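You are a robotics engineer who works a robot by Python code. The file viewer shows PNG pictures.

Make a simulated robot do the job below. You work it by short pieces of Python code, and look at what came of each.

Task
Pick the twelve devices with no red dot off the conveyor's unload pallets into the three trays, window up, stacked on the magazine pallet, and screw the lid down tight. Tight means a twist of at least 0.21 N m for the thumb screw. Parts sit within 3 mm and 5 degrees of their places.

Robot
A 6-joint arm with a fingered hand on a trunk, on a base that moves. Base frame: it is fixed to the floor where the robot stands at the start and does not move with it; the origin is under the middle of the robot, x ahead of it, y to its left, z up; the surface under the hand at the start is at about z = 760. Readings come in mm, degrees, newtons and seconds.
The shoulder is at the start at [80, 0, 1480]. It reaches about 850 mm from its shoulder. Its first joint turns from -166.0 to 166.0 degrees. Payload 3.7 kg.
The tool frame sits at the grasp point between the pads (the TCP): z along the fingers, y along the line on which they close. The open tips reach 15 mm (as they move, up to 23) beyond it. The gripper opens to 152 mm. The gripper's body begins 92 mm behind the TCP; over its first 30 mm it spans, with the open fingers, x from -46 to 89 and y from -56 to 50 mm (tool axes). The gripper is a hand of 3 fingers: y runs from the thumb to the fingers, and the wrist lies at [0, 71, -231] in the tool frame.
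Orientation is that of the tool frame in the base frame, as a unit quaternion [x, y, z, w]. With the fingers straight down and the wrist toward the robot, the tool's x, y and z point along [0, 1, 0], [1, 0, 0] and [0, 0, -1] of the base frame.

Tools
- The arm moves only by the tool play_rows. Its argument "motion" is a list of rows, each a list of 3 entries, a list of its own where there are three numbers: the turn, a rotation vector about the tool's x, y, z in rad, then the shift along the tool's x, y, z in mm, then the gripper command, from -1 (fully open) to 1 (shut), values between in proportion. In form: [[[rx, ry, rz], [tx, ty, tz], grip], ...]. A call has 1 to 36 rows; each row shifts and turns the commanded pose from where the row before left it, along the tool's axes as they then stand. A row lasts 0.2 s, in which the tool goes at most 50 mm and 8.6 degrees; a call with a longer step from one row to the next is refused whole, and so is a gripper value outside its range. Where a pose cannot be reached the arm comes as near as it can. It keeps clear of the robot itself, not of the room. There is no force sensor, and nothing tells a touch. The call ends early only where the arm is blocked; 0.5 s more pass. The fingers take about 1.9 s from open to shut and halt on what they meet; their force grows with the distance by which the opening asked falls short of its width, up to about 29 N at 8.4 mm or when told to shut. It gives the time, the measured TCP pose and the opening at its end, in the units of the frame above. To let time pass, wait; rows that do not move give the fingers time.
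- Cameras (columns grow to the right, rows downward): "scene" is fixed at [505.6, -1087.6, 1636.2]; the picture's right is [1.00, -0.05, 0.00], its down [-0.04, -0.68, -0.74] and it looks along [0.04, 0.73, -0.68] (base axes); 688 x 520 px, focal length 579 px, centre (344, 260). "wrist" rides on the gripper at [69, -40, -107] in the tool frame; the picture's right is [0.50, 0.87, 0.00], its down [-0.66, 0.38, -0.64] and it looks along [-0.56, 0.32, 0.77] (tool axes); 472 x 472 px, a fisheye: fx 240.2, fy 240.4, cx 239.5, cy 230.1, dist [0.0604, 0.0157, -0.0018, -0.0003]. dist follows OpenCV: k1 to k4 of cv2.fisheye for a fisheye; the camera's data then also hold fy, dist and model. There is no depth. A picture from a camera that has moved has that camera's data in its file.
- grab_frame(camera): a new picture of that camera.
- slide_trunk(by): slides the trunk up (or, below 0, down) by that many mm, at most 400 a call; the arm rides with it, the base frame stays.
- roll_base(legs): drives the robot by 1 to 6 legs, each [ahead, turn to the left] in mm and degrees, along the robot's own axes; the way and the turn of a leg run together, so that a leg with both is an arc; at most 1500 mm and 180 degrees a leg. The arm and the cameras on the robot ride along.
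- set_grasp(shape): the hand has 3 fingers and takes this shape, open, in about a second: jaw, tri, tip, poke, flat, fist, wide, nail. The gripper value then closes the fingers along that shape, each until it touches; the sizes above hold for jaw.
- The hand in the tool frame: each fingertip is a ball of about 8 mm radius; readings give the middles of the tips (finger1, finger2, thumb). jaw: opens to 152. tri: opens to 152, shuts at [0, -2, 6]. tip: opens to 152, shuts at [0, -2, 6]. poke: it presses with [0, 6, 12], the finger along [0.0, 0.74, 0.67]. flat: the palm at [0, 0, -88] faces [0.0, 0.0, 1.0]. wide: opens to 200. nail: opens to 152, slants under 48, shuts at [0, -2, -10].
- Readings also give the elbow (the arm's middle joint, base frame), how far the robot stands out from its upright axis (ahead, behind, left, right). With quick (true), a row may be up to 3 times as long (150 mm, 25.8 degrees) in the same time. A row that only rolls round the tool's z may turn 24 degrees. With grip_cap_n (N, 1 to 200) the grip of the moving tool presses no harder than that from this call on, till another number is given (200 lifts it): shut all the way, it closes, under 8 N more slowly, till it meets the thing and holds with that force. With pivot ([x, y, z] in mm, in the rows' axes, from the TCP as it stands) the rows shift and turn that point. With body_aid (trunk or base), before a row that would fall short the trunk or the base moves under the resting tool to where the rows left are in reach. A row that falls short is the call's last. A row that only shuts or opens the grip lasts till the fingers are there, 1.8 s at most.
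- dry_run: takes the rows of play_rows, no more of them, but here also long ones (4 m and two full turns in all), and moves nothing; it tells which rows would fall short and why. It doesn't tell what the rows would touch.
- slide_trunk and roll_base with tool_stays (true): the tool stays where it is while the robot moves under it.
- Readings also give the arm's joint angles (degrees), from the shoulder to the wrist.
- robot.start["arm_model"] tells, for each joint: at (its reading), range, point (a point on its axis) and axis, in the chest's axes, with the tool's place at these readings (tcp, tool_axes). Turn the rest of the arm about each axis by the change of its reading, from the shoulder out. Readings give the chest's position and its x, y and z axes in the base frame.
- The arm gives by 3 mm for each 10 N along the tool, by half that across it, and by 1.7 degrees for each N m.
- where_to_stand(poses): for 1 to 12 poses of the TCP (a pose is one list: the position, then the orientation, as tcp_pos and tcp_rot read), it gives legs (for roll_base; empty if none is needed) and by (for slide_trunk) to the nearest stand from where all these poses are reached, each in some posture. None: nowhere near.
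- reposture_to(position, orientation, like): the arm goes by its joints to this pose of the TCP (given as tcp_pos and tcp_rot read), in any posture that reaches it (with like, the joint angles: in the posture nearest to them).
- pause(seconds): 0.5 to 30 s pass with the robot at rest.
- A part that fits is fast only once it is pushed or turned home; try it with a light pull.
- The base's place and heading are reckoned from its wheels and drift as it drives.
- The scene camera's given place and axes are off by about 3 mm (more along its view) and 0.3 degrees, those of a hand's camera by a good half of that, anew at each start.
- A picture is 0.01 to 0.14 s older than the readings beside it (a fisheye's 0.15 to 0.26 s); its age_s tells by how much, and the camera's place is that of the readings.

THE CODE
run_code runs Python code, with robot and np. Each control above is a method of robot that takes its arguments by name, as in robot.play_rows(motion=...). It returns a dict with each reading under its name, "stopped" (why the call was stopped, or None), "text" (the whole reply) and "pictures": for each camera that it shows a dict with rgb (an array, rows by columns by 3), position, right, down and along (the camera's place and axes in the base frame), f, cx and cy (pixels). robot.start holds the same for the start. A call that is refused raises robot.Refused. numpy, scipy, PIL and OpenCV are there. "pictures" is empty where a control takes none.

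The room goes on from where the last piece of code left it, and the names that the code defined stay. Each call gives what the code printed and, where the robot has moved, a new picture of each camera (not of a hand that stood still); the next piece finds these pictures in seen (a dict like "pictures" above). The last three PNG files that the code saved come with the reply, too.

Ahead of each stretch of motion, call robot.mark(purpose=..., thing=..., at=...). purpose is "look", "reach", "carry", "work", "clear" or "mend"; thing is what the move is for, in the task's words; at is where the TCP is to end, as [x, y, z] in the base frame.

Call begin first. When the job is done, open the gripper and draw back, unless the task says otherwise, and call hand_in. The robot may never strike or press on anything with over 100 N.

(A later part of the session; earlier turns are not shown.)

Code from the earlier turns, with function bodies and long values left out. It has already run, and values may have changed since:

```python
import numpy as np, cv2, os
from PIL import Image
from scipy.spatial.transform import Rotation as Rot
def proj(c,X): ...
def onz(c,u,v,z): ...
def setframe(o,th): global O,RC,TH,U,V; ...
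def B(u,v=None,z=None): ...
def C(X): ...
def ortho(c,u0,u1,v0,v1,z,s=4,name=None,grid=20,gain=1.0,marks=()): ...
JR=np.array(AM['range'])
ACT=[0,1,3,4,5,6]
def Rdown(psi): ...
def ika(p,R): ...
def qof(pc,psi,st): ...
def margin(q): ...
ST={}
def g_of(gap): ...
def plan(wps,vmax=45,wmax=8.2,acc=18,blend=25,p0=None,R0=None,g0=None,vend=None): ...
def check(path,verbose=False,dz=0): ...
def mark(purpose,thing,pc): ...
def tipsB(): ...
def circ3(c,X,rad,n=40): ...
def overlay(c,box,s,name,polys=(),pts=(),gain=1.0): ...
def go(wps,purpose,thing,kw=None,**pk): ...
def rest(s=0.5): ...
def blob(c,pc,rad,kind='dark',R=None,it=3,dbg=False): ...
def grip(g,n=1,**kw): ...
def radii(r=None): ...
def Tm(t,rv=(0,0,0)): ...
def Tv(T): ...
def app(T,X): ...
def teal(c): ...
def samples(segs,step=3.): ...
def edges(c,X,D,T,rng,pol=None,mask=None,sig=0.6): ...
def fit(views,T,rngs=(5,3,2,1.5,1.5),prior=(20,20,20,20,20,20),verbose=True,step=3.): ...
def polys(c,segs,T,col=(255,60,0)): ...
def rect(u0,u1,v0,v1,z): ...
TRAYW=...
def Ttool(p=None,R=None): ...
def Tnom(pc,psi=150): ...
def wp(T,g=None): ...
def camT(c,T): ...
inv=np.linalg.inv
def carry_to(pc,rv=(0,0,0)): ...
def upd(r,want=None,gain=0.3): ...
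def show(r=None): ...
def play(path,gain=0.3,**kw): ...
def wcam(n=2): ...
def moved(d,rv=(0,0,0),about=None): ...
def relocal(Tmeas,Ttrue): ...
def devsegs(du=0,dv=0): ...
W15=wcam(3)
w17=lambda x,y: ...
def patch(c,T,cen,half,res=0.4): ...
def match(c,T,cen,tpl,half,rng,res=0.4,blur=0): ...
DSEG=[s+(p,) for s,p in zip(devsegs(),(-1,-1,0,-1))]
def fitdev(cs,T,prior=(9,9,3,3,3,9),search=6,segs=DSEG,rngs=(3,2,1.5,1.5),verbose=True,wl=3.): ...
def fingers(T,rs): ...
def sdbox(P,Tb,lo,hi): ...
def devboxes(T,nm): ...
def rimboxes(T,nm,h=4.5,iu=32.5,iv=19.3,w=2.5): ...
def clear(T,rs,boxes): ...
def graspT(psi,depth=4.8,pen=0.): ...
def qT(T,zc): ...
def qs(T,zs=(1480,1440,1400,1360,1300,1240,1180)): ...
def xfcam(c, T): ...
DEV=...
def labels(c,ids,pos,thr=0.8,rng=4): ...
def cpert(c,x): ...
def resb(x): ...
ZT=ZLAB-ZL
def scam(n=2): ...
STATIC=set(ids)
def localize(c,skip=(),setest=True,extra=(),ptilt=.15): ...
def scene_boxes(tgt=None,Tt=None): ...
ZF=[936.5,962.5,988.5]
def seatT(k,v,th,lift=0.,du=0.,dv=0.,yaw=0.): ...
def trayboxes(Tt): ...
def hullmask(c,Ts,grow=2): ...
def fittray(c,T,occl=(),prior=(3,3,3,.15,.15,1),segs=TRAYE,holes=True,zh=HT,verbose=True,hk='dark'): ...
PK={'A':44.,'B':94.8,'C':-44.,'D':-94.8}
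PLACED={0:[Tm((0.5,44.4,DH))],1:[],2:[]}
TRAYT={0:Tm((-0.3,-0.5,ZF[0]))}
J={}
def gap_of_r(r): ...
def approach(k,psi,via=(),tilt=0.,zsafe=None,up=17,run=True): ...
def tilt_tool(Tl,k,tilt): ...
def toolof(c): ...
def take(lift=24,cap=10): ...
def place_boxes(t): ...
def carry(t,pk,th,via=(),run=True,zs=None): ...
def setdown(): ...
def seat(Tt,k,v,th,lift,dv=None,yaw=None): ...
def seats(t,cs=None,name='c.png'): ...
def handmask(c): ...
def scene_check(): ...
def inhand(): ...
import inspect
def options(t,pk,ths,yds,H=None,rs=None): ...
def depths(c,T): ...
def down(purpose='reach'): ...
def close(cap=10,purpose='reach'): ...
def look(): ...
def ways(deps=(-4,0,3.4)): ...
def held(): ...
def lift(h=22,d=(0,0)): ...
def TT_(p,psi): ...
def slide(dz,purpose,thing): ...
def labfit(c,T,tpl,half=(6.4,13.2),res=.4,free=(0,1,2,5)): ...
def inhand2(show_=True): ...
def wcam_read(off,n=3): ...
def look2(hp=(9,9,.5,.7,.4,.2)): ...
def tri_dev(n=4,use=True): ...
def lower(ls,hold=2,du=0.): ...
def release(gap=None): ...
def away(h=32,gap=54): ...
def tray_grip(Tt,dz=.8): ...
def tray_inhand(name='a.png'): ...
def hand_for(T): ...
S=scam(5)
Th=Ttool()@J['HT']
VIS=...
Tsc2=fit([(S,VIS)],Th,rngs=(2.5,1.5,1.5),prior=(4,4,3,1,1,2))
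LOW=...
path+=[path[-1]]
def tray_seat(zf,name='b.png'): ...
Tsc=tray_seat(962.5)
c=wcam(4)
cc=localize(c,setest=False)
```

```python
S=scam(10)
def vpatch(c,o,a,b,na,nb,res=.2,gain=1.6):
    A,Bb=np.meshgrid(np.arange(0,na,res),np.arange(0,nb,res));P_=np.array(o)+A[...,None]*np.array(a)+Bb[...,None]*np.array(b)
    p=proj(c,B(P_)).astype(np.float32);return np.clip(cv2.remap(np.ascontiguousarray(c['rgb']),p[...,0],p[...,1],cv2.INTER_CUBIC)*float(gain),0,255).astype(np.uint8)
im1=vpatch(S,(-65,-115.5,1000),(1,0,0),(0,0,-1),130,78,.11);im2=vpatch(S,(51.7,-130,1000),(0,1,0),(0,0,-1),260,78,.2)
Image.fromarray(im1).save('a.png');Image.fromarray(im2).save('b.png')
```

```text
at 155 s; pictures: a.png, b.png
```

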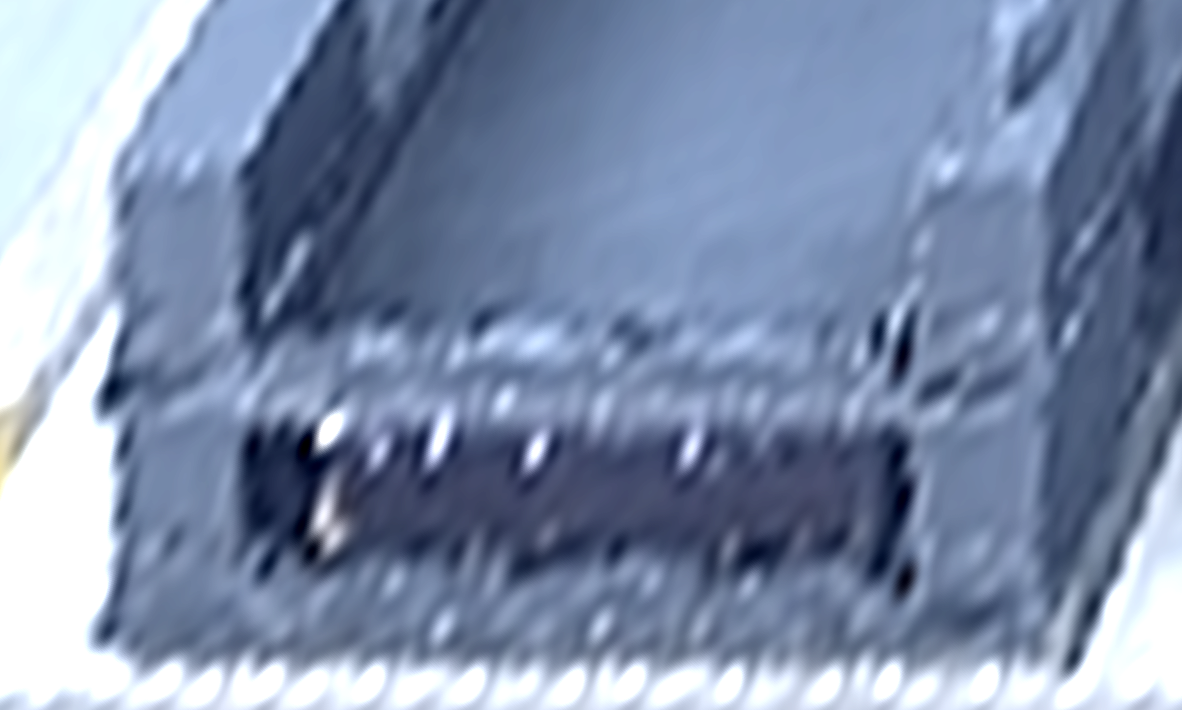

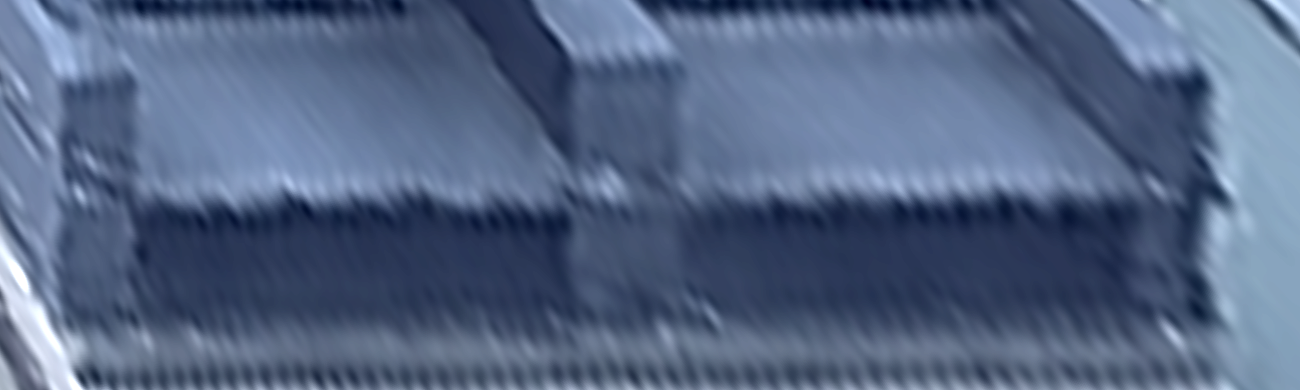

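```python
print(JR,ACT);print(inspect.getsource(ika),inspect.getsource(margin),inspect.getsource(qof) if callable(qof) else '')
Z=(1480,1440,1400,1360,1300,1240,1180)
def lean(T,deg,ax=(0,1,0)):
    a=T[:3,3];return Tm(a)@Tm((0,0,0),np.array(ax)*deg)@Tm(-a)@T
print('length pinch psi150')
for k in[(1,3),(1,1),(2,3),(2,2),(2,0),(3,2),(3,0)]:
    for ln in((0,) if k[0]<3 else(0,-2,-4)):print(k,ln,qs(lean(TT_((DEV[k][0],DEV[k][1]+22.5,942),150),ln)))
print('length pinch psi90')
for k in[(1,1),(2,0)]:print(k,qs(TT_((DEV[k][0],DEV[k][1]-22.5,942),90)))
print('width pinch, thumb far')
for k in[(3,1),(3,0),(2,0),(2,2)]:
    for ps in(170,175,180):
        T=TT_((DEV[k][0]+9,DEV[k][1],942),ps);q,d=qT(T,1200);print(k,ps,qs(T),None if q is None else q.round(0))
for t in(1,2):
    for pk in'ABCD':print(t,pk,[(ps,qs(TT_((du,PK[pk]+dv,ZF[t]+20),ps),(1480,1440,1400))) for ps,du,dv in((150,0,22.5),(90,0,-22.5),(180,9,0))])
```

```text
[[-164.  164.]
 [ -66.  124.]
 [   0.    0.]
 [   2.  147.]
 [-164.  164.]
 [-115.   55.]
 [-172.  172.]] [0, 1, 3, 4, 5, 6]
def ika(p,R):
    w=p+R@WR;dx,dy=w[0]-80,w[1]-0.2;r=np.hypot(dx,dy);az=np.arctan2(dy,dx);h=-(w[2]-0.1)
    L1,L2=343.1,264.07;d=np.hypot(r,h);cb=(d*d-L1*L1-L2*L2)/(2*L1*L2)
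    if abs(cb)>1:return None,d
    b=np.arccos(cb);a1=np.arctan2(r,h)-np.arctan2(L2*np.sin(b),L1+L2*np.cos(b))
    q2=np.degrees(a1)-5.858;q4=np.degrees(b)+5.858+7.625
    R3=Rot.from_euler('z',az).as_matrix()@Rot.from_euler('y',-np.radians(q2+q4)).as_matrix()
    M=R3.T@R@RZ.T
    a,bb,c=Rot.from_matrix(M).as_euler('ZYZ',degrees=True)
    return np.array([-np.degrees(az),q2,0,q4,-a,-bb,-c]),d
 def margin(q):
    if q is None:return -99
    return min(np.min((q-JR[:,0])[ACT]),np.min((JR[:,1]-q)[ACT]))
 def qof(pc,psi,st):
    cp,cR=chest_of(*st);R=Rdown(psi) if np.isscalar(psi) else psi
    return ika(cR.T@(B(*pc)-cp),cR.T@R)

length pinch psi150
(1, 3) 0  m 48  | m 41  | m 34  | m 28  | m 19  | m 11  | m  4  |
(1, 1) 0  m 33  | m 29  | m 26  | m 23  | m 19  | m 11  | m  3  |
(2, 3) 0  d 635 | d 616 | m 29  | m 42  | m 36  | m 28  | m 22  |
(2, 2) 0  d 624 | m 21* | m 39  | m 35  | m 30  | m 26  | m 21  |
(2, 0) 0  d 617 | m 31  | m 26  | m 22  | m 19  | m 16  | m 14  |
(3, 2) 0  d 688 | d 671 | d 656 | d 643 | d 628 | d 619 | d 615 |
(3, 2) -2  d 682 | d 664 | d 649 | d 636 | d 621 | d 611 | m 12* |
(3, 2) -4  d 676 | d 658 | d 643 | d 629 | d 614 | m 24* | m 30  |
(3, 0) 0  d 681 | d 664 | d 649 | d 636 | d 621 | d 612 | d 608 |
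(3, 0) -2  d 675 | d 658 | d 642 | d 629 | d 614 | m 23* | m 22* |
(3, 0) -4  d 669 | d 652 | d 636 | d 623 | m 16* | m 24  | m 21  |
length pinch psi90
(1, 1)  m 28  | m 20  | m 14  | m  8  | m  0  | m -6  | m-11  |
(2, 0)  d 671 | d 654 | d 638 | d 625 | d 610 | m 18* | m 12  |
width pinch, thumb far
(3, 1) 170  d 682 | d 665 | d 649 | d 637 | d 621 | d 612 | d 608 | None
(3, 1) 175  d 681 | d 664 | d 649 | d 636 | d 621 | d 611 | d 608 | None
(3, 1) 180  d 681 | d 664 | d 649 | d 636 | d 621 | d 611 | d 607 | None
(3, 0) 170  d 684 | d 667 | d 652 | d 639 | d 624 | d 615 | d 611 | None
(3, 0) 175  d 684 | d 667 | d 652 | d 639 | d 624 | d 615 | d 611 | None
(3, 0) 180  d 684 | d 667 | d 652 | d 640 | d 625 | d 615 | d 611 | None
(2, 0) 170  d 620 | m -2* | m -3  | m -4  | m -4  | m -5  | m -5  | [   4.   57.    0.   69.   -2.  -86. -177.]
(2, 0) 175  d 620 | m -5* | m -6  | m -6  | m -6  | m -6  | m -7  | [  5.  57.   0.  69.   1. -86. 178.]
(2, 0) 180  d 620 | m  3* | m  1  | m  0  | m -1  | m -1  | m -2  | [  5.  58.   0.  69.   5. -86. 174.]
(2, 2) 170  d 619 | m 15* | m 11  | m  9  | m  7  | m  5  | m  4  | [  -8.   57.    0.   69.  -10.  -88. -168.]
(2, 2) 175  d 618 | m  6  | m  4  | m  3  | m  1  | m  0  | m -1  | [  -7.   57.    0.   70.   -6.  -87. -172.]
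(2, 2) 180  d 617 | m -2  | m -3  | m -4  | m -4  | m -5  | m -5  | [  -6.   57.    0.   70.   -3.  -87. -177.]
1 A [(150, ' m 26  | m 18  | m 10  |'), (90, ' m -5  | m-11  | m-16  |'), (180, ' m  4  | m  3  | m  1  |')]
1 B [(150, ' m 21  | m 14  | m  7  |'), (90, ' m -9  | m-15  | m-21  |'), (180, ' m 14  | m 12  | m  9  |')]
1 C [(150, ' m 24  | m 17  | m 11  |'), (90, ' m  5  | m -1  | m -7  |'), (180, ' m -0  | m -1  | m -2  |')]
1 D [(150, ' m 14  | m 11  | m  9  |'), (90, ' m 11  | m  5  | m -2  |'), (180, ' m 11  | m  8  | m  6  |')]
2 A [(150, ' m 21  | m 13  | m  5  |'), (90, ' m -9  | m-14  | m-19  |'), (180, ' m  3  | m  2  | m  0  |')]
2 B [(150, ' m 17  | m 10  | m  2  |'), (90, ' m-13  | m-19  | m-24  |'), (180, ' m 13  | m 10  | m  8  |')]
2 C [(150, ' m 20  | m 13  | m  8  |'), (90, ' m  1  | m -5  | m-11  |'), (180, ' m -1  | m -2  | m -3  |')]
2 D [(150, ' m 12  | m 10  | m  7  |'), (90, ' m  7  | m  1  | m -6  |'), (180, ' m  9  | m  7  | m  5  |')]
at 155 s; pictures: none, as the robot has not moved
```

```python
def line(a,b):return (tuple(a),tuple(b))
sg=[line((250,v,z),(420,v,z)) for v,z in((120,922.5),(150,922.5),(180,922.5))]
overlay(S,(340,270,560,390),5.5,'a.png',polys(S,sg,np.eye(4)),gain=1.3)
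overlay(S,(220,240,400,350),6.5,'b.png',gain=1.3)
print([ (n,type(globals()[n])) for n in('W14','W15','W16','W17','W18')])
ortho(W15,60,420,-20,260,922.5,3,'c.png',gain=1.2);print(C(np.array(W15['position'])))
```

```text
[('W14', <class 'dict'>), ('W15', <class 'dict'>), ('W16', <class 'dict'>), ('W17', <class 'dict'>), ('W18', <class 'dict'>)]
[ 130.5   -6.1 1048.6]
at 155 s; pictures: a.png, b.png, c.png
```

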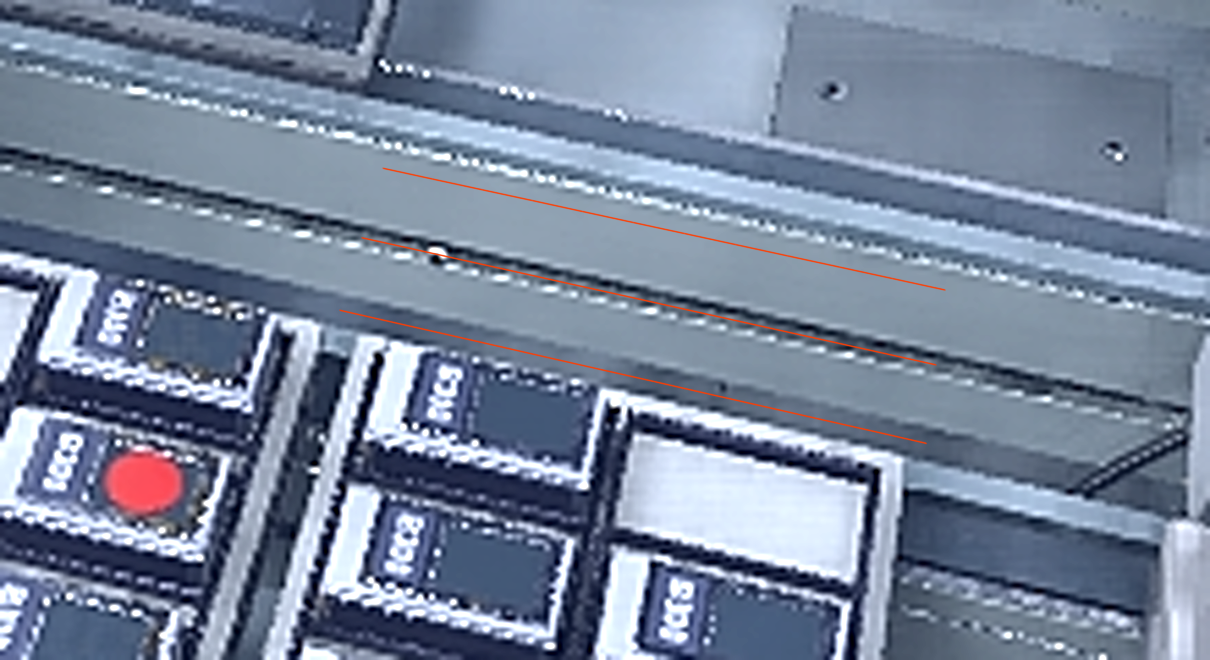

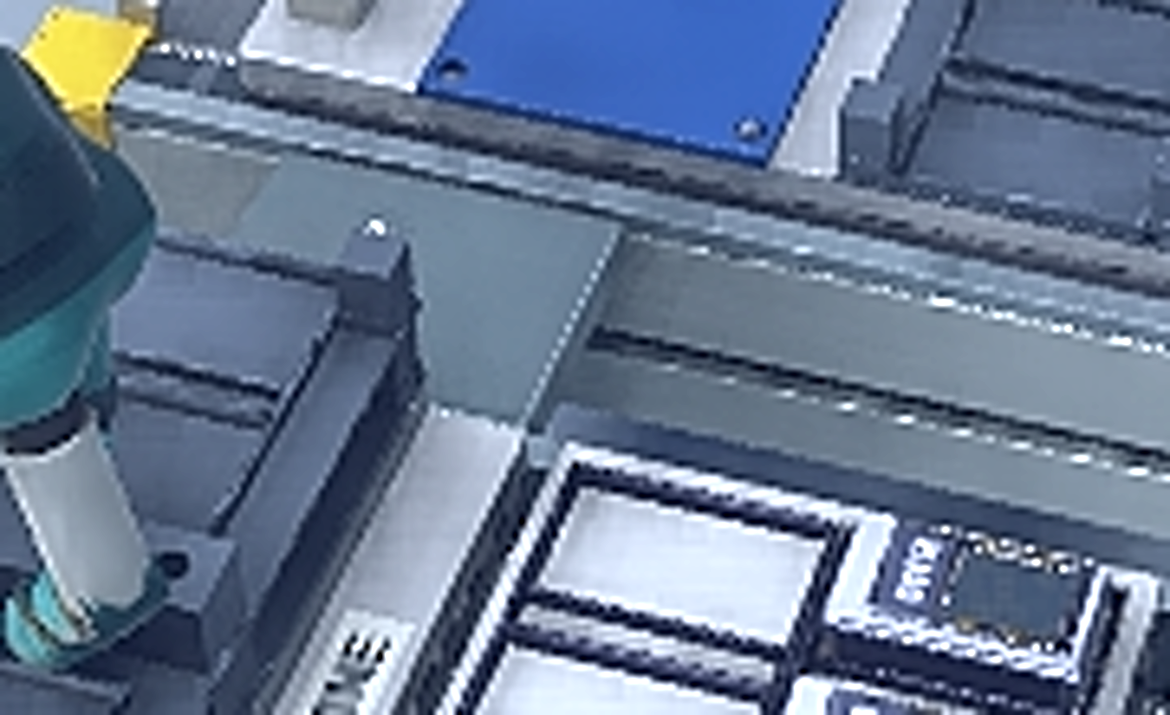

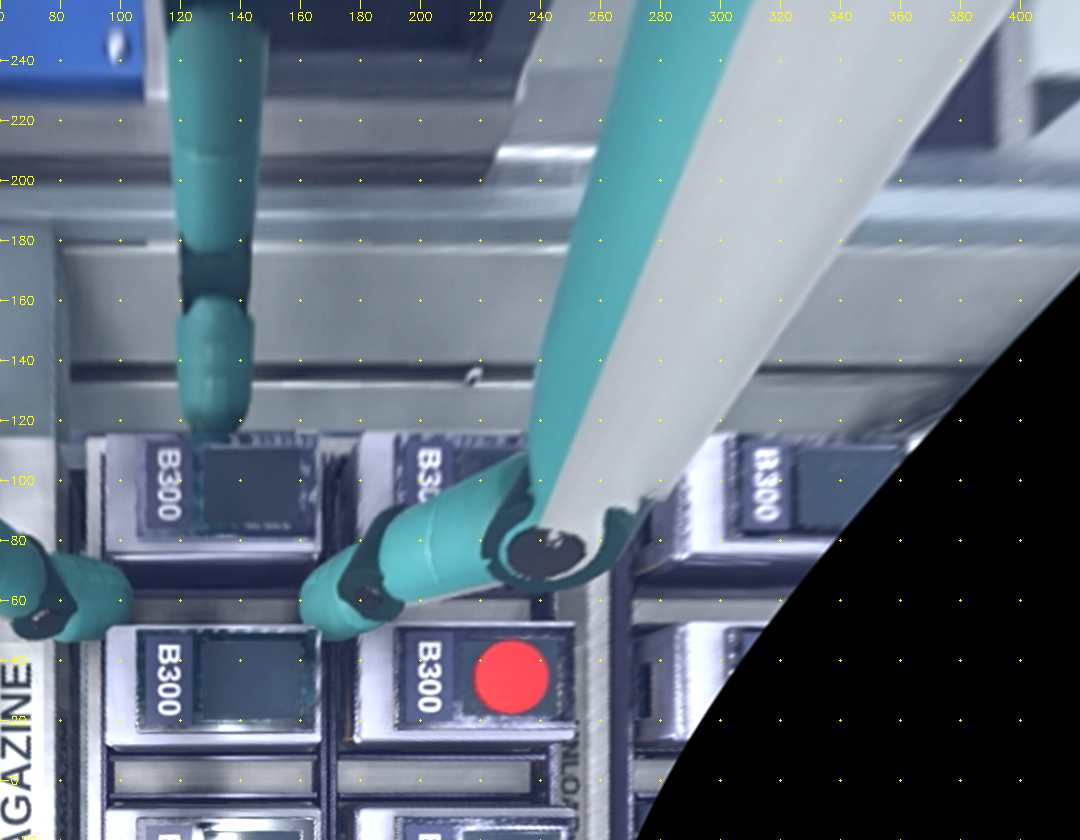

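```python
TRAYT[1]=Tm((-.1,-1.0,962.5));PLACED[1]=[]
FA=np.radians([30,150,270])
def tipsT(r,tz=5.8):r=np.broadcast_to(r,3);return np.c_[r*np.cos(FA),r*np.sin(FA),np.full(3,tz)]
def grasp_pose(psi,s,dist,depth,ro,tilt=2.,lean_=0.,up=0.):
    """tool pose in the device frame: the pinch line at u=up, the gap finger (side s) at v=s*dist and that depth"""
    R=Rot.from_rotvec(np.radians([s*tilt,lean_,0])).as_matrix()@RC.T@Rdown(psi);tp=tipsT(ro)@R.T;o=np.argsort(tp[:,1]);pin=[o[0],o[2]];g=o[2] if s>0 else o[0]
    t0=tipsT(29.8)@R.T;T=np.eye(4);T[:3,:3]=R;T[:3,3]=(up-t0[pin,0].mean(),s*dist-tp[g,1],-depth-tp[g,2]);return T
def setup(k,psi,s,tilt=2.,lean_=0.,up=.3,gapfinger=True):
    J.update(k=k,psi=psi,s=s,tilt=tilt,lean=lean_,up=up,r0=29.9,ro=31.7 if gapfinger else 33.5,gf=gapfinger)
def gp(dist,depth,T=None):
    T=J['T'] if T is None else T
    return Tm(T[:3,3],(0,0,np.clip(Tv(T)[5],-2,2)*.5))@grasp_pose(J['psi'],J['s'],dist,depth,J['ro'],J['tilt'],J['lean'],J['up'])
setup((2,3),120,-1);Tk=Tm((*DEV[(2,3)],ZT));Tg=gp(24.2,3,Tk);print(Tv(Tg)[:3],app(inv(Tk)@Tg,tipsT(31.7)).round(1).tolist())
print(qs(Tg,(1400,1390,1380,1370,1360)),[round(qT(Tg,z)[1]) for z in(1400,1390,1380,1370,1360)]);print(qs(gp(25.7,-60,Tk),(1414,1420,1430)))
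H=inv(grasp_pose(120,-1,23.6,1.5,27.3))
for t in(1,2):
    for pk in'ABCD':
        Hk=inv(grasp_pose({'A':120,'B':123,'C':120,'D':117}[pk],-1 if pk in'AB' else 1,23.6,1.5,27.3))
        Ts=seat(Tm((0,0,ZF[t])),t,PK[pk],6 if pk in 'AC' else 3,2,0,0)@inv(Hk);print(t,pk,qs(Ts,(1480,1460,1440,1420)),'| +25',qs(Tm((0,0,25))@Ts,(1480,1460,1440)))
```

```text
[285.27  84.47 941.34] [[-46.3, 3.2, -4.0], [1.2, 30.7, -4.9], [1.2, -24.2, -3.0]]
 d 615 | d 611 | d 608 | m 23* | m 28* | [615, 611, 608, 604, 601]
 m 32  | m 30  | m 25* |
1 A  m  6  | m  3  | m  1  | m -2  | | +25  m  3  | m -0  | m -3  |
1 B  m  4  | m  1  | m -2  | m -4  | | +25  m  0  | m -2  | m -5  |
1 C  m 21  | m 16  | m 12  | m  8  | | +25  m 15  | m 11  | m  7  |
1 D  m 24  | m 19  | m 15  | m 11  | | +25  m 18  | m 14  | m 10  |
2 A  m  3  | m -0  | m -3  | m -5  | | +25  m -1  | m -3  | m -6  |
2 B  m  0  | m -3  | m -5  | m -8  | | +25  m -3  | m -6  | m -9  |
2 C  m 15  | m 11  | m  6  | m  2  | | +25  m 10  | m  5  | m  1  |
2 D  m 18  | m 14  | m 10  | m  5  | | +25  m 13  | m  9  | m  4  |
at 155 s; pictures: none, as the robot has not moved
```

```python
mark('clear','tray',C(ST['p']));grip(g_of(47),2)
print(radii())
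assert radii()[0].min()>27.5
def approach2(via,ztr,hover=-17.,vmax=46,acc=8,blend=25):
    """to above the device at the present trunk height, then down by the trunk"""
    k=J['k'];Tk=Tm((*DEV[k],ZT));dz=ztr-ST['cp'][2];pre=gp(25.7 if J['gf'] else J['ro']*.866,hover,Tk)
    g=g_of(gap_of_r(J['ro']))
    if dz<-15:
        go(list(via)+[wp(Tm((0,0,-dz))@pre,g)],'reach','device',vmax=vmax,acc=acc,blend=blend,vend=10,kw=dict(gain=0));slide(dz,'reach','device')
    else:
        go(list(via)+[wp(Tm((0,0,20))@pre,g),wp(pre)],'reach','device',vmax=vmax,acc=acc,blend=blend,vend=5,kw=dict(gain=0))
    rest();look()
def look():
    k=J['k'];c=localize(wcam(4));T=fitdev([c],Tm((*DEV[k],ZT)),prior=(9,9,.05,.05,.05,9));J['T']=J['Td']=T;J['c']=c
    print('  device',Tv(T),'map',DEV[k],'tips',depths(c,T))
    nb=(k[0],k[1]+J['s'])
    if nb in STATIC:print('  neighbour',Tv(fitdev([c],Tm((*DEV[nb],ZT)),prior=(9,9,.05,.05,.05,9),verbose=False)),DEV[nb])
    overlay(c,(60,40,420,330),3.4,'a.png',[(circ3(c,t,8),(255,0,0)) for t in tipsB()]+polys(c,DSEG,T,(255,255,0)),gain=1.2)
approach2([wp(moved(np.array([0,0,36.])))],1342)
Tsc=tray_seat(962.5)
```

```text
t 156.0  tcp [ -0.15 -10.68 983.4 ] est [  0.67 -10.14 982.97] psi 150.7 tilt [-0.13  4.4 ] gap 46.5 r [30.4 31.8 31.9] tz [5.3 5.9 6.9] chest 1414.7
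(array([30.4, 31.8, 31.9]), array([5.3, 5.9, 6.9]))
margins [12, 10, 10, 10, 10, 11, 13, 16, 18, 21, 24, 27]
t 158.9  tcp [ 283.33   84.1  1032.2 ] est [ 285.27   82.97 1034.04] psi 120.6 tilt [ 0.01 -1.9 ] gap 47.2 r [31.9 31.8 32.1] tz [5.9 5.9 5.5] chest 1414.6
  err [-1.94  1.13 -1.84]
t 160.3  tcp [283.37  83.69 961.7 ] est [285.27  82.97 960.14] psi 120.5 tilt [ 0.01 -1.9 ] gap 47.2 r [31.9 31.8 32.1] tz [5.9 5.9 5.5] chest 1340.7
t 160.8  tcp [284.52  84.32 960.  ] est [285.27  82.97 960.14] psi 120.5 tilt [ 0.01 -1.9 ] gap 47.2 r [31.9 31.8 32.1] tz [5.9 5.9 5.5] chest 1340.7
  loc [(1, 2), (1, 3), (2, 1), (2, 2), (2, 3), (3, 1)] corr [-0.25 -1.76  1.89  0.11 -0.01  0.33] sd [0.21 0.27 0.1 ] res 0.48 | tool [284.66  81.64 962.16] reading-tool [-0.14  2.67 -2.16]
  n 36 med 0.31 {0: -0.0, 1: -1.0, 2: 0.5, 3: -0.1} labels 2
  device [299.83  80.33 939.5   -0.     0.    -1.58] map [299.87  81.03] tips [[-47.1, -0.5, 16.8], [0.2, 28.5, 15.9], [2.2, -26.3, 18.1]]
  neighbour [299.86  27.18 939.5   -0.    -0.01   0.81] [299.77  27.16]
scene, z fixed [  0.61  -2.11 962.5   -0.    -0.     0.15]
holes [array([-38.21,  -1.98, 984.5 ]), array([ 37.94,  -1.85, 984.5 ])]
at 161 s; pictures: scene, wrist, a.png, b.png
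```

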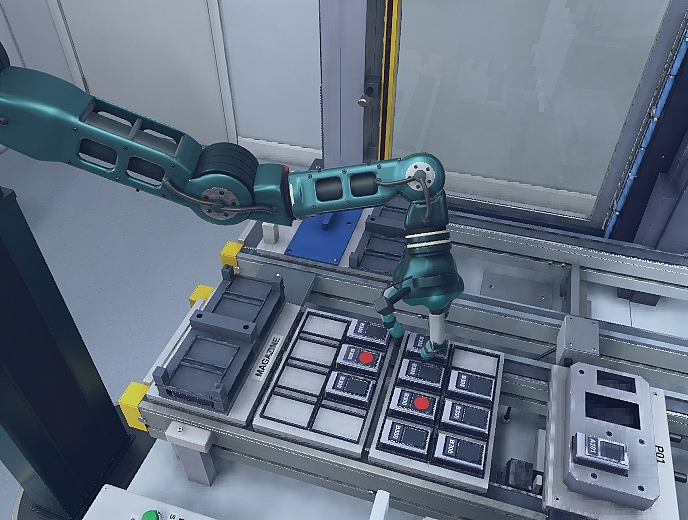

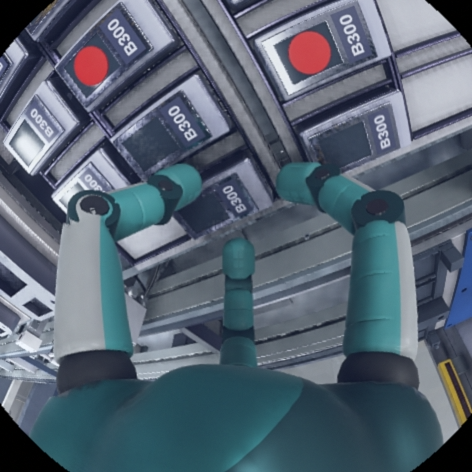

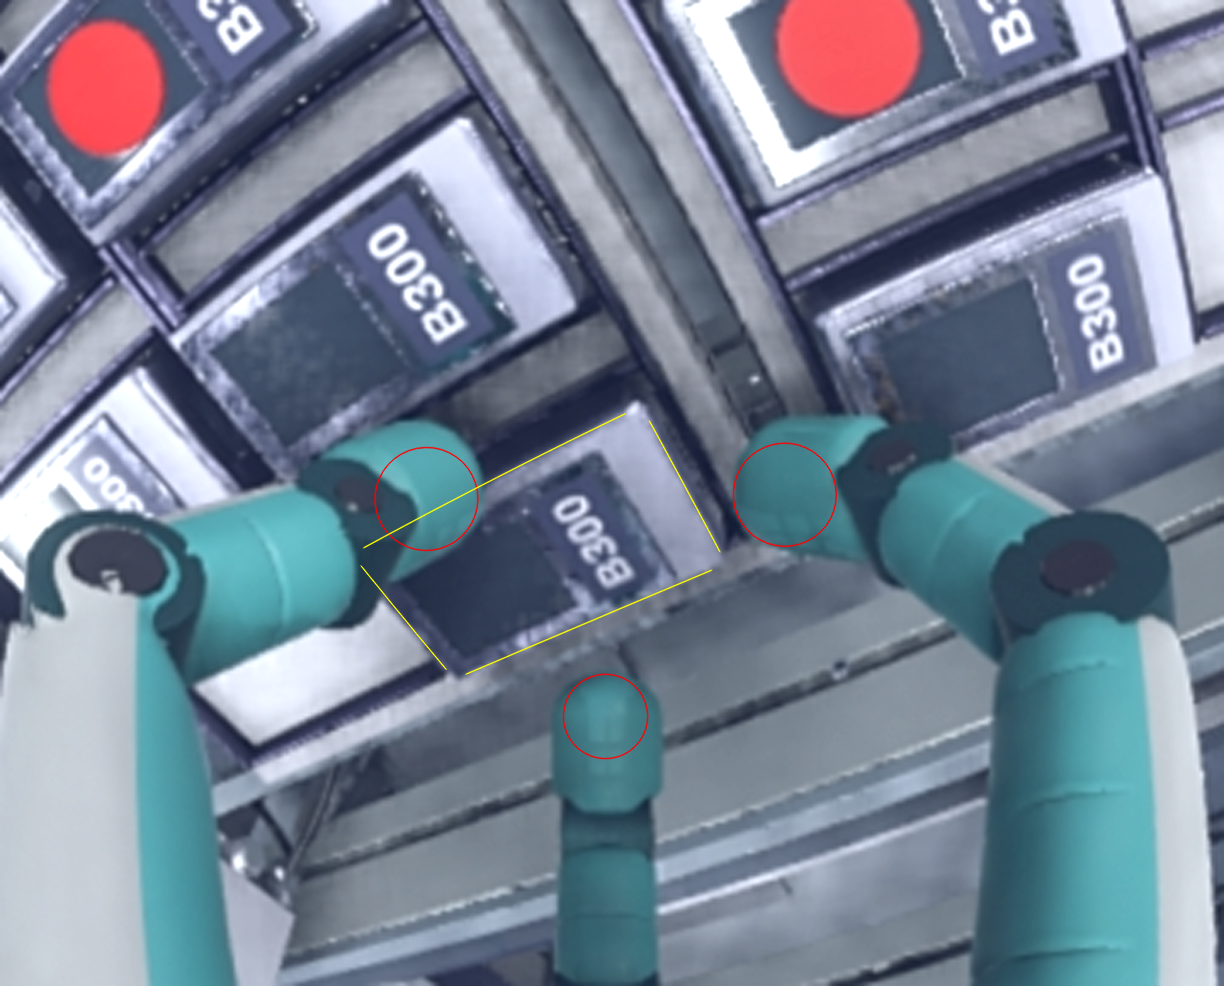

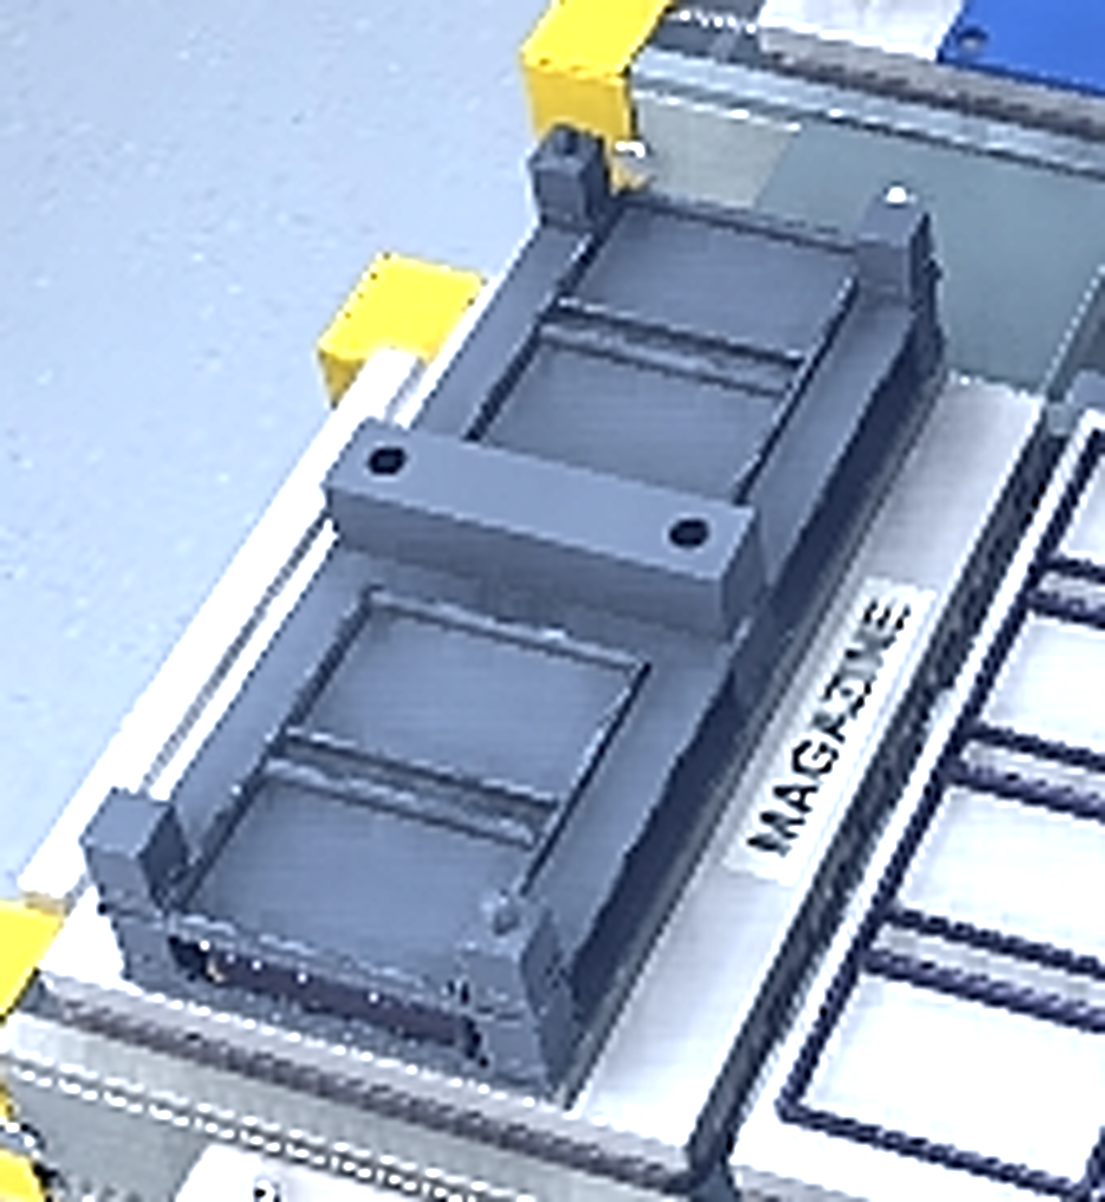

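```python
_edges=edges
def edges(c,X,D,T,rng,*a,**k):
    e,n,ok,st,z=_edges(c,X,D,T,rng,*a,**k)
    if c.get('model')=='fisheye' and MASKH[0]:
        if 'hm' not in c:c['hm']=cv2.dilate(cv2.morphologyEx(teal(c).astype(np.uint8),cv2.MORPH_CLOSE,np.ones((17,17),np.uint8)),np.ones((3,3),np.uint8))>0
        p=np.clip(np.round(proj(c,B(app(T,X)))).astype(int),0,471);ok=ok&~c['hm'][p[:,1],p[:,0]]
    return e,n,ok,st,z
MASKH=[True]
k=J['k'];c=J['c'];print(Tv(fitdev([c],Tm((*DEV[k],ZT)),prior=(9,9,.05,.05,.05,9))))
J['T']=J['Td']=fitdev([c],Tm((*DEV[k],ZT)),prior=(9,9,.05,.05,.05,.15));print(Tv(J['T']))
def descend(dep=3.1,dist=24.4):
    g=g_of(gap_of_r(J['ro']));P_=lambda T:(B(T[:3,3]),RC@T[:3,:3],g)
    if J['gf']:
        path=plan([wp(gp(25.9,-7),g),wp(gp(25.9,-2.2))],vmax=6,acc=4,blend=1.5,vend=2.5)
        path+=[P_(gp(*a)) for a in((27.6,-1.8),(28.2,-1.6),(26.6,-.4),(25.3,1.4),(dist,dep),(dist,dep))]
    else:
        d=J['ro']*.866;path=plan([wp(gp(d,-7),g),wp(gp(d,dep))],vmax=6,acc=4,blend=1.5,vend=2);path+=[path[-1]]
    print('margins',check(path));mark('reach','device',C(path[-1][0]));play(path,gain=0);return state()
def state(name='a.png'):
    k=J['k'];nb=(k[0],k[1]+J['s']);c=localize(wcam(3),skip=[k,nb],setest=False,ptilt=.25);Tb=fitdev([c],J['Td'],prior=(9,9,.05,.05,.05,.6));J['cb']=c;J['Td']=Tb;J['H']=inv(toolof(c))@Tb
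    hh=toolof(c)[:3,3]-C(ST['p']);D=depths(c,Tb);print('  hand off',hh,'device moved',Tv(inv(J['T'])@Tb),'\n  tips',D)
    if nb in STATIC:
        Tn=fitdev([c],Tm((*DEV[nb],ZT)),prior=(9,9,.05,.05,.05,1),verbose=False);print('  neighbour moved',Tv(Tn)[:2]-DEV[nb],'yaw %.1f'%Tv(Tn)[5]);J['nbT']=Tn
    overlay(c,(130,120,350,290),5,name,polys(c,DSEG,Tb,(255,255,0)),gain=1.3);return np.array(D)
D=descend()
```

```text
n 36 med 0.31 {0: -0.0, 1: -1.0, 2: 0.5, 3: -0.1} labels 2
[299.83  80.33 939.5   -0.     0.    -1.57]
  n 29 med 0.27 {0: -0.2, 2: 0.2, 3: -0.0} labels 2
[299.83  80.83 939.5   -0.     0.    -0.01]
margins [26, 27, 28, 29, 29, 29, 29, 29, 30, 30]
t 162.9  tcp [282.83  86.04 940.4 ] est [285.23  84.07 941.24] psi 120.0 tilt [-0.06 -2.05] gap 48.2 r [31.9 31.8 32.1] tz [5.9 5.9 5.5] chest 1340.8
  err [-2.4   1.98 -0.84]
  loc [(1, 2), (1, 3), (2, 1)] corr [-0.36 -1.73  0.59  0.38  0.05 -0.18] sd [0.42 0.32 0.08] res 0.08 | tool [284.98  82.91 942.21] reading-tool [-2.15  3.13 -1.81]
  n 28 med 0.24 {0: -0.2, 2: 0.6, 3: 0.0} labels 2
  hand off [-0.25 -1.15  0.97] device moved [ 0.35 -0.1   0.   -0.    0.   -0.62] 
  tips [[-47.1, 1.4, -3.2], [0.9, 29.3, -4.0], [1.5, -25.5, -2.0]]
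  neighbour moved [ 0.24 -0.87] yaw 0.8
at 163 s; pictures: scene, wrist, a.png
```

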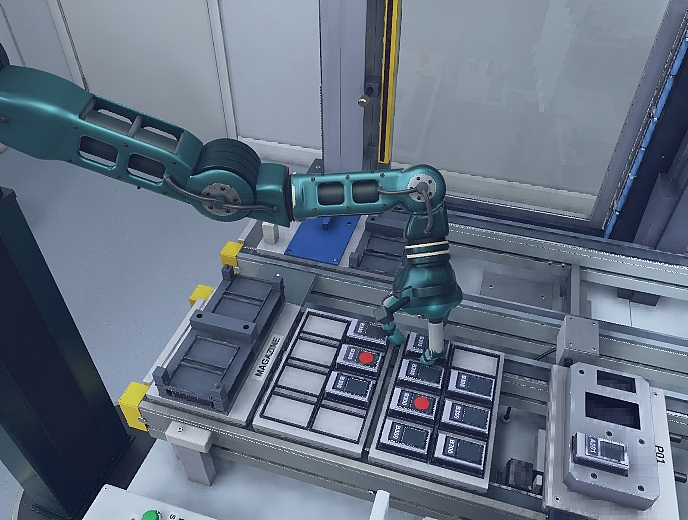

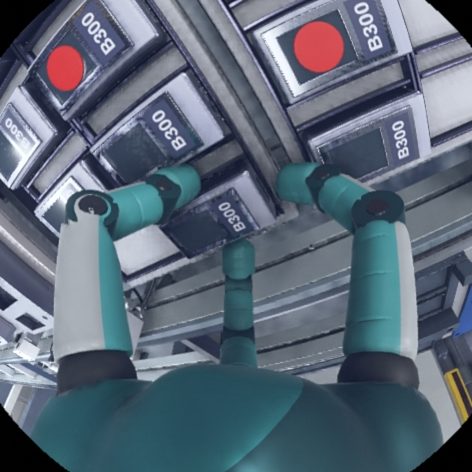

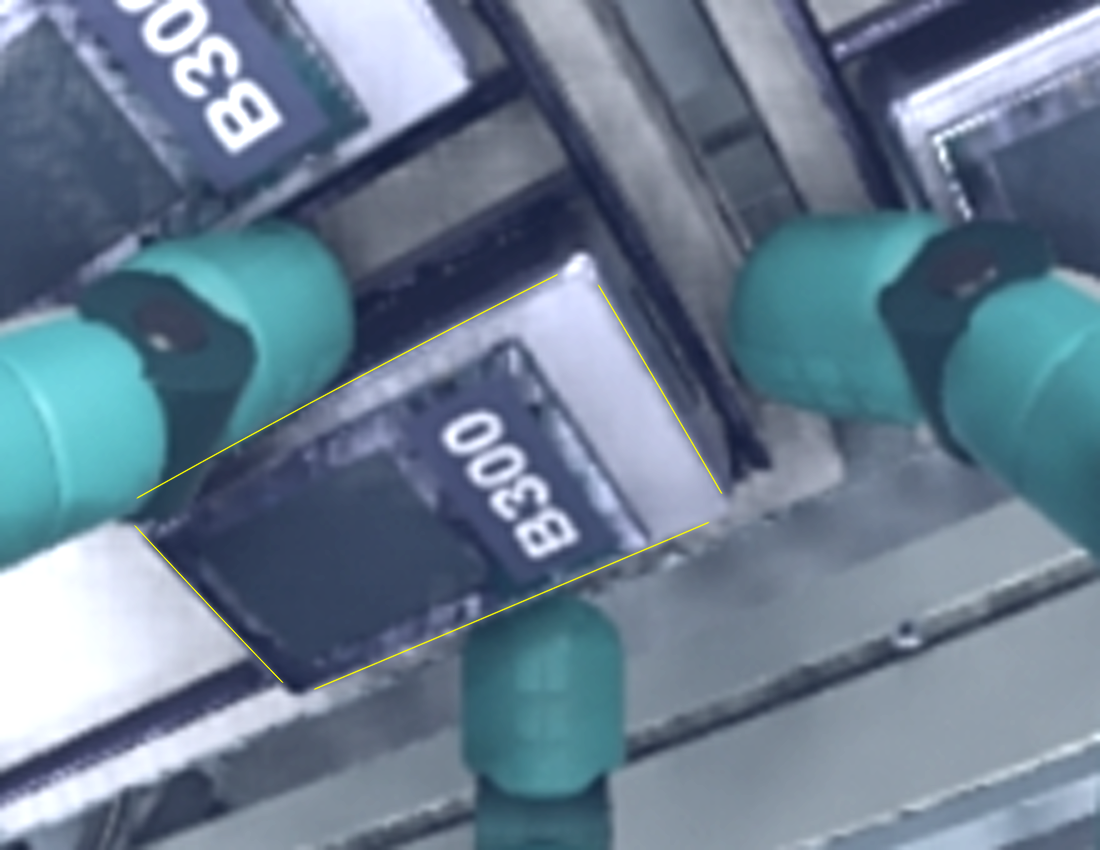

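```python
def shut(d=(0,0,0),cap=10):
    gc=g_of(2*J['r0']-26);T1=moved(np.array(d,float));path=[(B(T1[:3,3]),ST['R'],ST['g'])]*(1 if np.abs(d).max()>.3 else 0)+[(B(T1[:3,3]),ST['R'],gc)]*2
    mark('reach','device',T1[:3,3]);play(path,gain=0,grip_cap_n=cap);return state()
D=shut((0,-.8,-.5))
```

```text
t 164.4  tcp [283.81  87.15 939.8 ] est [285.23  83.27 940.74] psi 120.1 tilt [ 0.2  -2.06] gap 39.8 r [23.8 26.4 29.5] tz [3.4 6.  6.1] chest 1339.3
  err [-1.41  3.88 -0.94]
  loc [(1, 2), (1, 3), (2, 1)] corr [-0.26 -0.76  0.84  0.36  0.04 -0.17] sd [0.42 0.32 0.08] res 0.08 | tool [285.08  83.06 941.95] reading-tool [-1.26  4.09 -2.15]
  n 21 med 0.46 {0: -0.5, 2: 0.5, 3: 0.1} labels 2
  hand off [-0.15 -0.21  1.21] device moved [ 0.61  1.38  0.   -0.    0.   -0.51] 
  tips [[-39.2, 0.6, -0.9], [-2.3, 23.5, -4.2], [0.0, -24.6, -2.9]]
  neighbour moved [ 0.2  -0.93] yaw 0.8
at 164 s; pictures: scene, wrist, a.png
```

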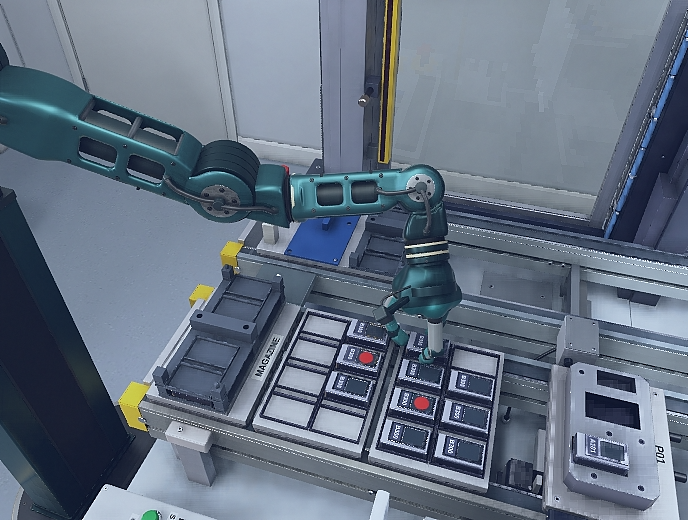

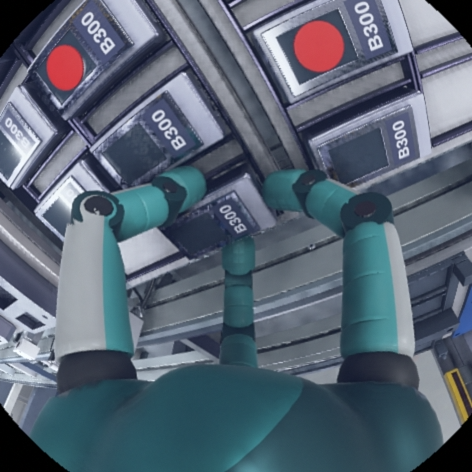

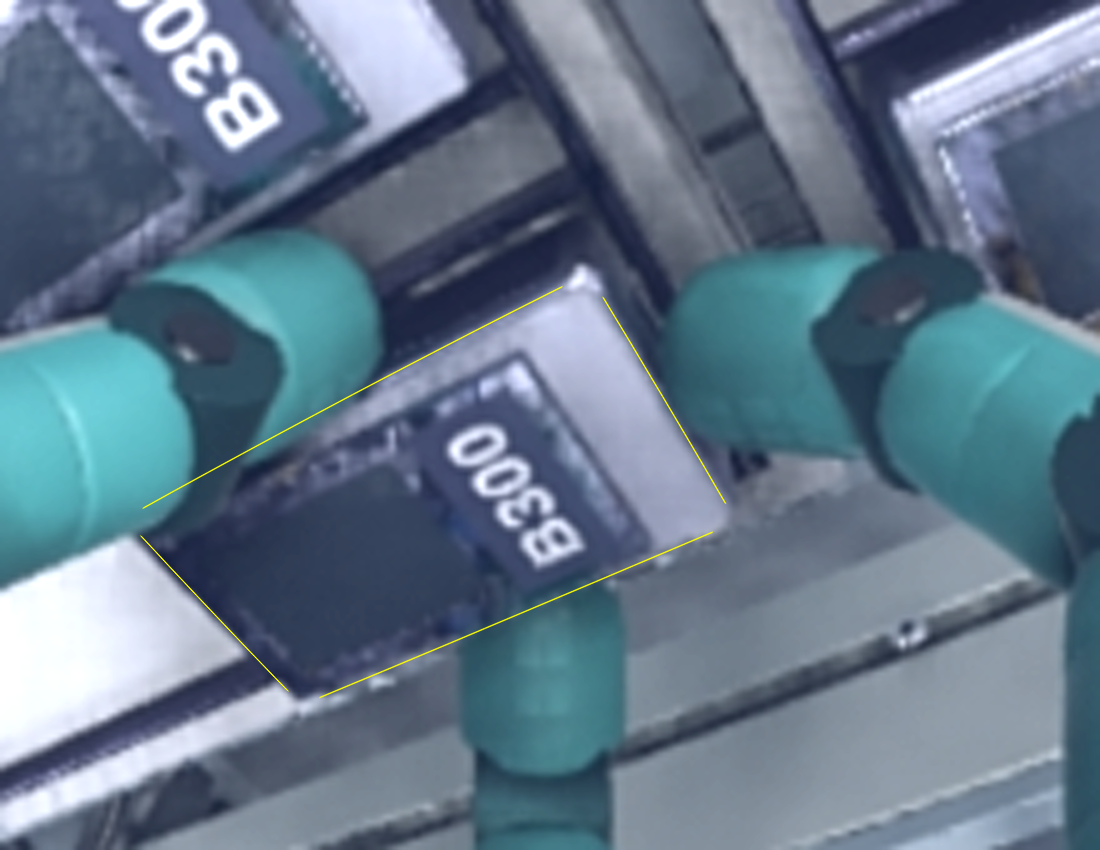

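```python
def inhand2(name='b.png'):
    """device pose in the tool frame after the lift"""
    c=wcam(4);T=fitdev([c],Ttool()@J['H'],prior=(9,9,.3,1,1,1),verbose=False);T=fitdev([c],T,prior=(9,9,.3,1,1,1),search=0);H=inv(Ttool())@T
    tp=np.array(ST['r']['fingertips']);d=Tv(inv(J['H'])@H);print('  change in hand',d,'\n  tips in device frame',app(inv(H),tp).round(1).tolist(),'device tilt',Tv(T)[3:])
    a=overlay(J['cb'],(130,110,350,290),3.2,None,gain=1.3);b=overlay(c,(130,110,350,290),3.2,None,polys(c,DSEG,T,(255,255,0)),gain=1.3);Image.fromarray(np.hstack([a,b])).save(name)
    J['H']=H;J['ch']=c;return d
def lift_trunk(ztr=1480):
    k=J['k'];nb=(k[0],k[1]+J['s']);STATIC.discard(k)
    if nb in STATIC:DEV[nb]=app(J['nbT'],(-12.4,0,0))[:2]+[12.4,0]
    slide(min(ztr-ST['cp'][2],ST['r']['trunk travel left (down, up)'][1]),'carry','device');rest();return inhand2()
d=lift_trunk()
J.update(yaw=0,dv=0);options(1,'A',(5,6.5,8),[(0,0)])
```

```text
t 166.6  tcp [ 284.68   87.68 1078.2 ] est [ 285.23   83.27 1080.54] psi 120.2 tilt [-0.1  -1.94] gap 38.8 r [23.8 25.7 29.5] tz [3.4 5.6 6.1] chest 1479.1
t 167.1  tcp [ 284.27   87.63 1078.3 ] est [ 285.23   83.27 1080.54] psi 120.1 tilt [-0.05 -2.05] gap 38.3 r [23.6 26.5 29.5] tz [4.6 4.9 6.1] chest 1479.1
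  n 19 med 0.23 {0: -0.4, 1: -1.1, 2: 0.1, 3: 0.2} labels 2
  change in hand [ 0.57  0.38 -0.03 -1.87  0.16  0.32] 
  tips in device frame [[-39.6, 0.5, -2.2], [-2.8, 23.3, -2.3], [-0.7, -24.9, -3.7]] device tilt [-2.23  0.13 -0.03]
  th 5 yaw 0 dv 0 [{'rim': 4.2}, {'rim': 1.9}, {'bar': -2.1}] open [{}, {'rim': 1.3}, {'bar': -2.8}]
  th 6.5 yaw 0 dv 0 [{}, {'rim': 1.8}, {'bar': -1.0}] open [{}, {'floor': 4.5, 'rim': 1.0}, {'bar': -1.7}]
  th 8 yaw 0 dv 0 [{}, {'rim': 1.8}, {'bar': 0.1}] open [{}, {'floor': 4.2, 'rim': 0.7}, {'bar': -0.6}]
at 167 s; pictures: scene, wrist, b.png
```

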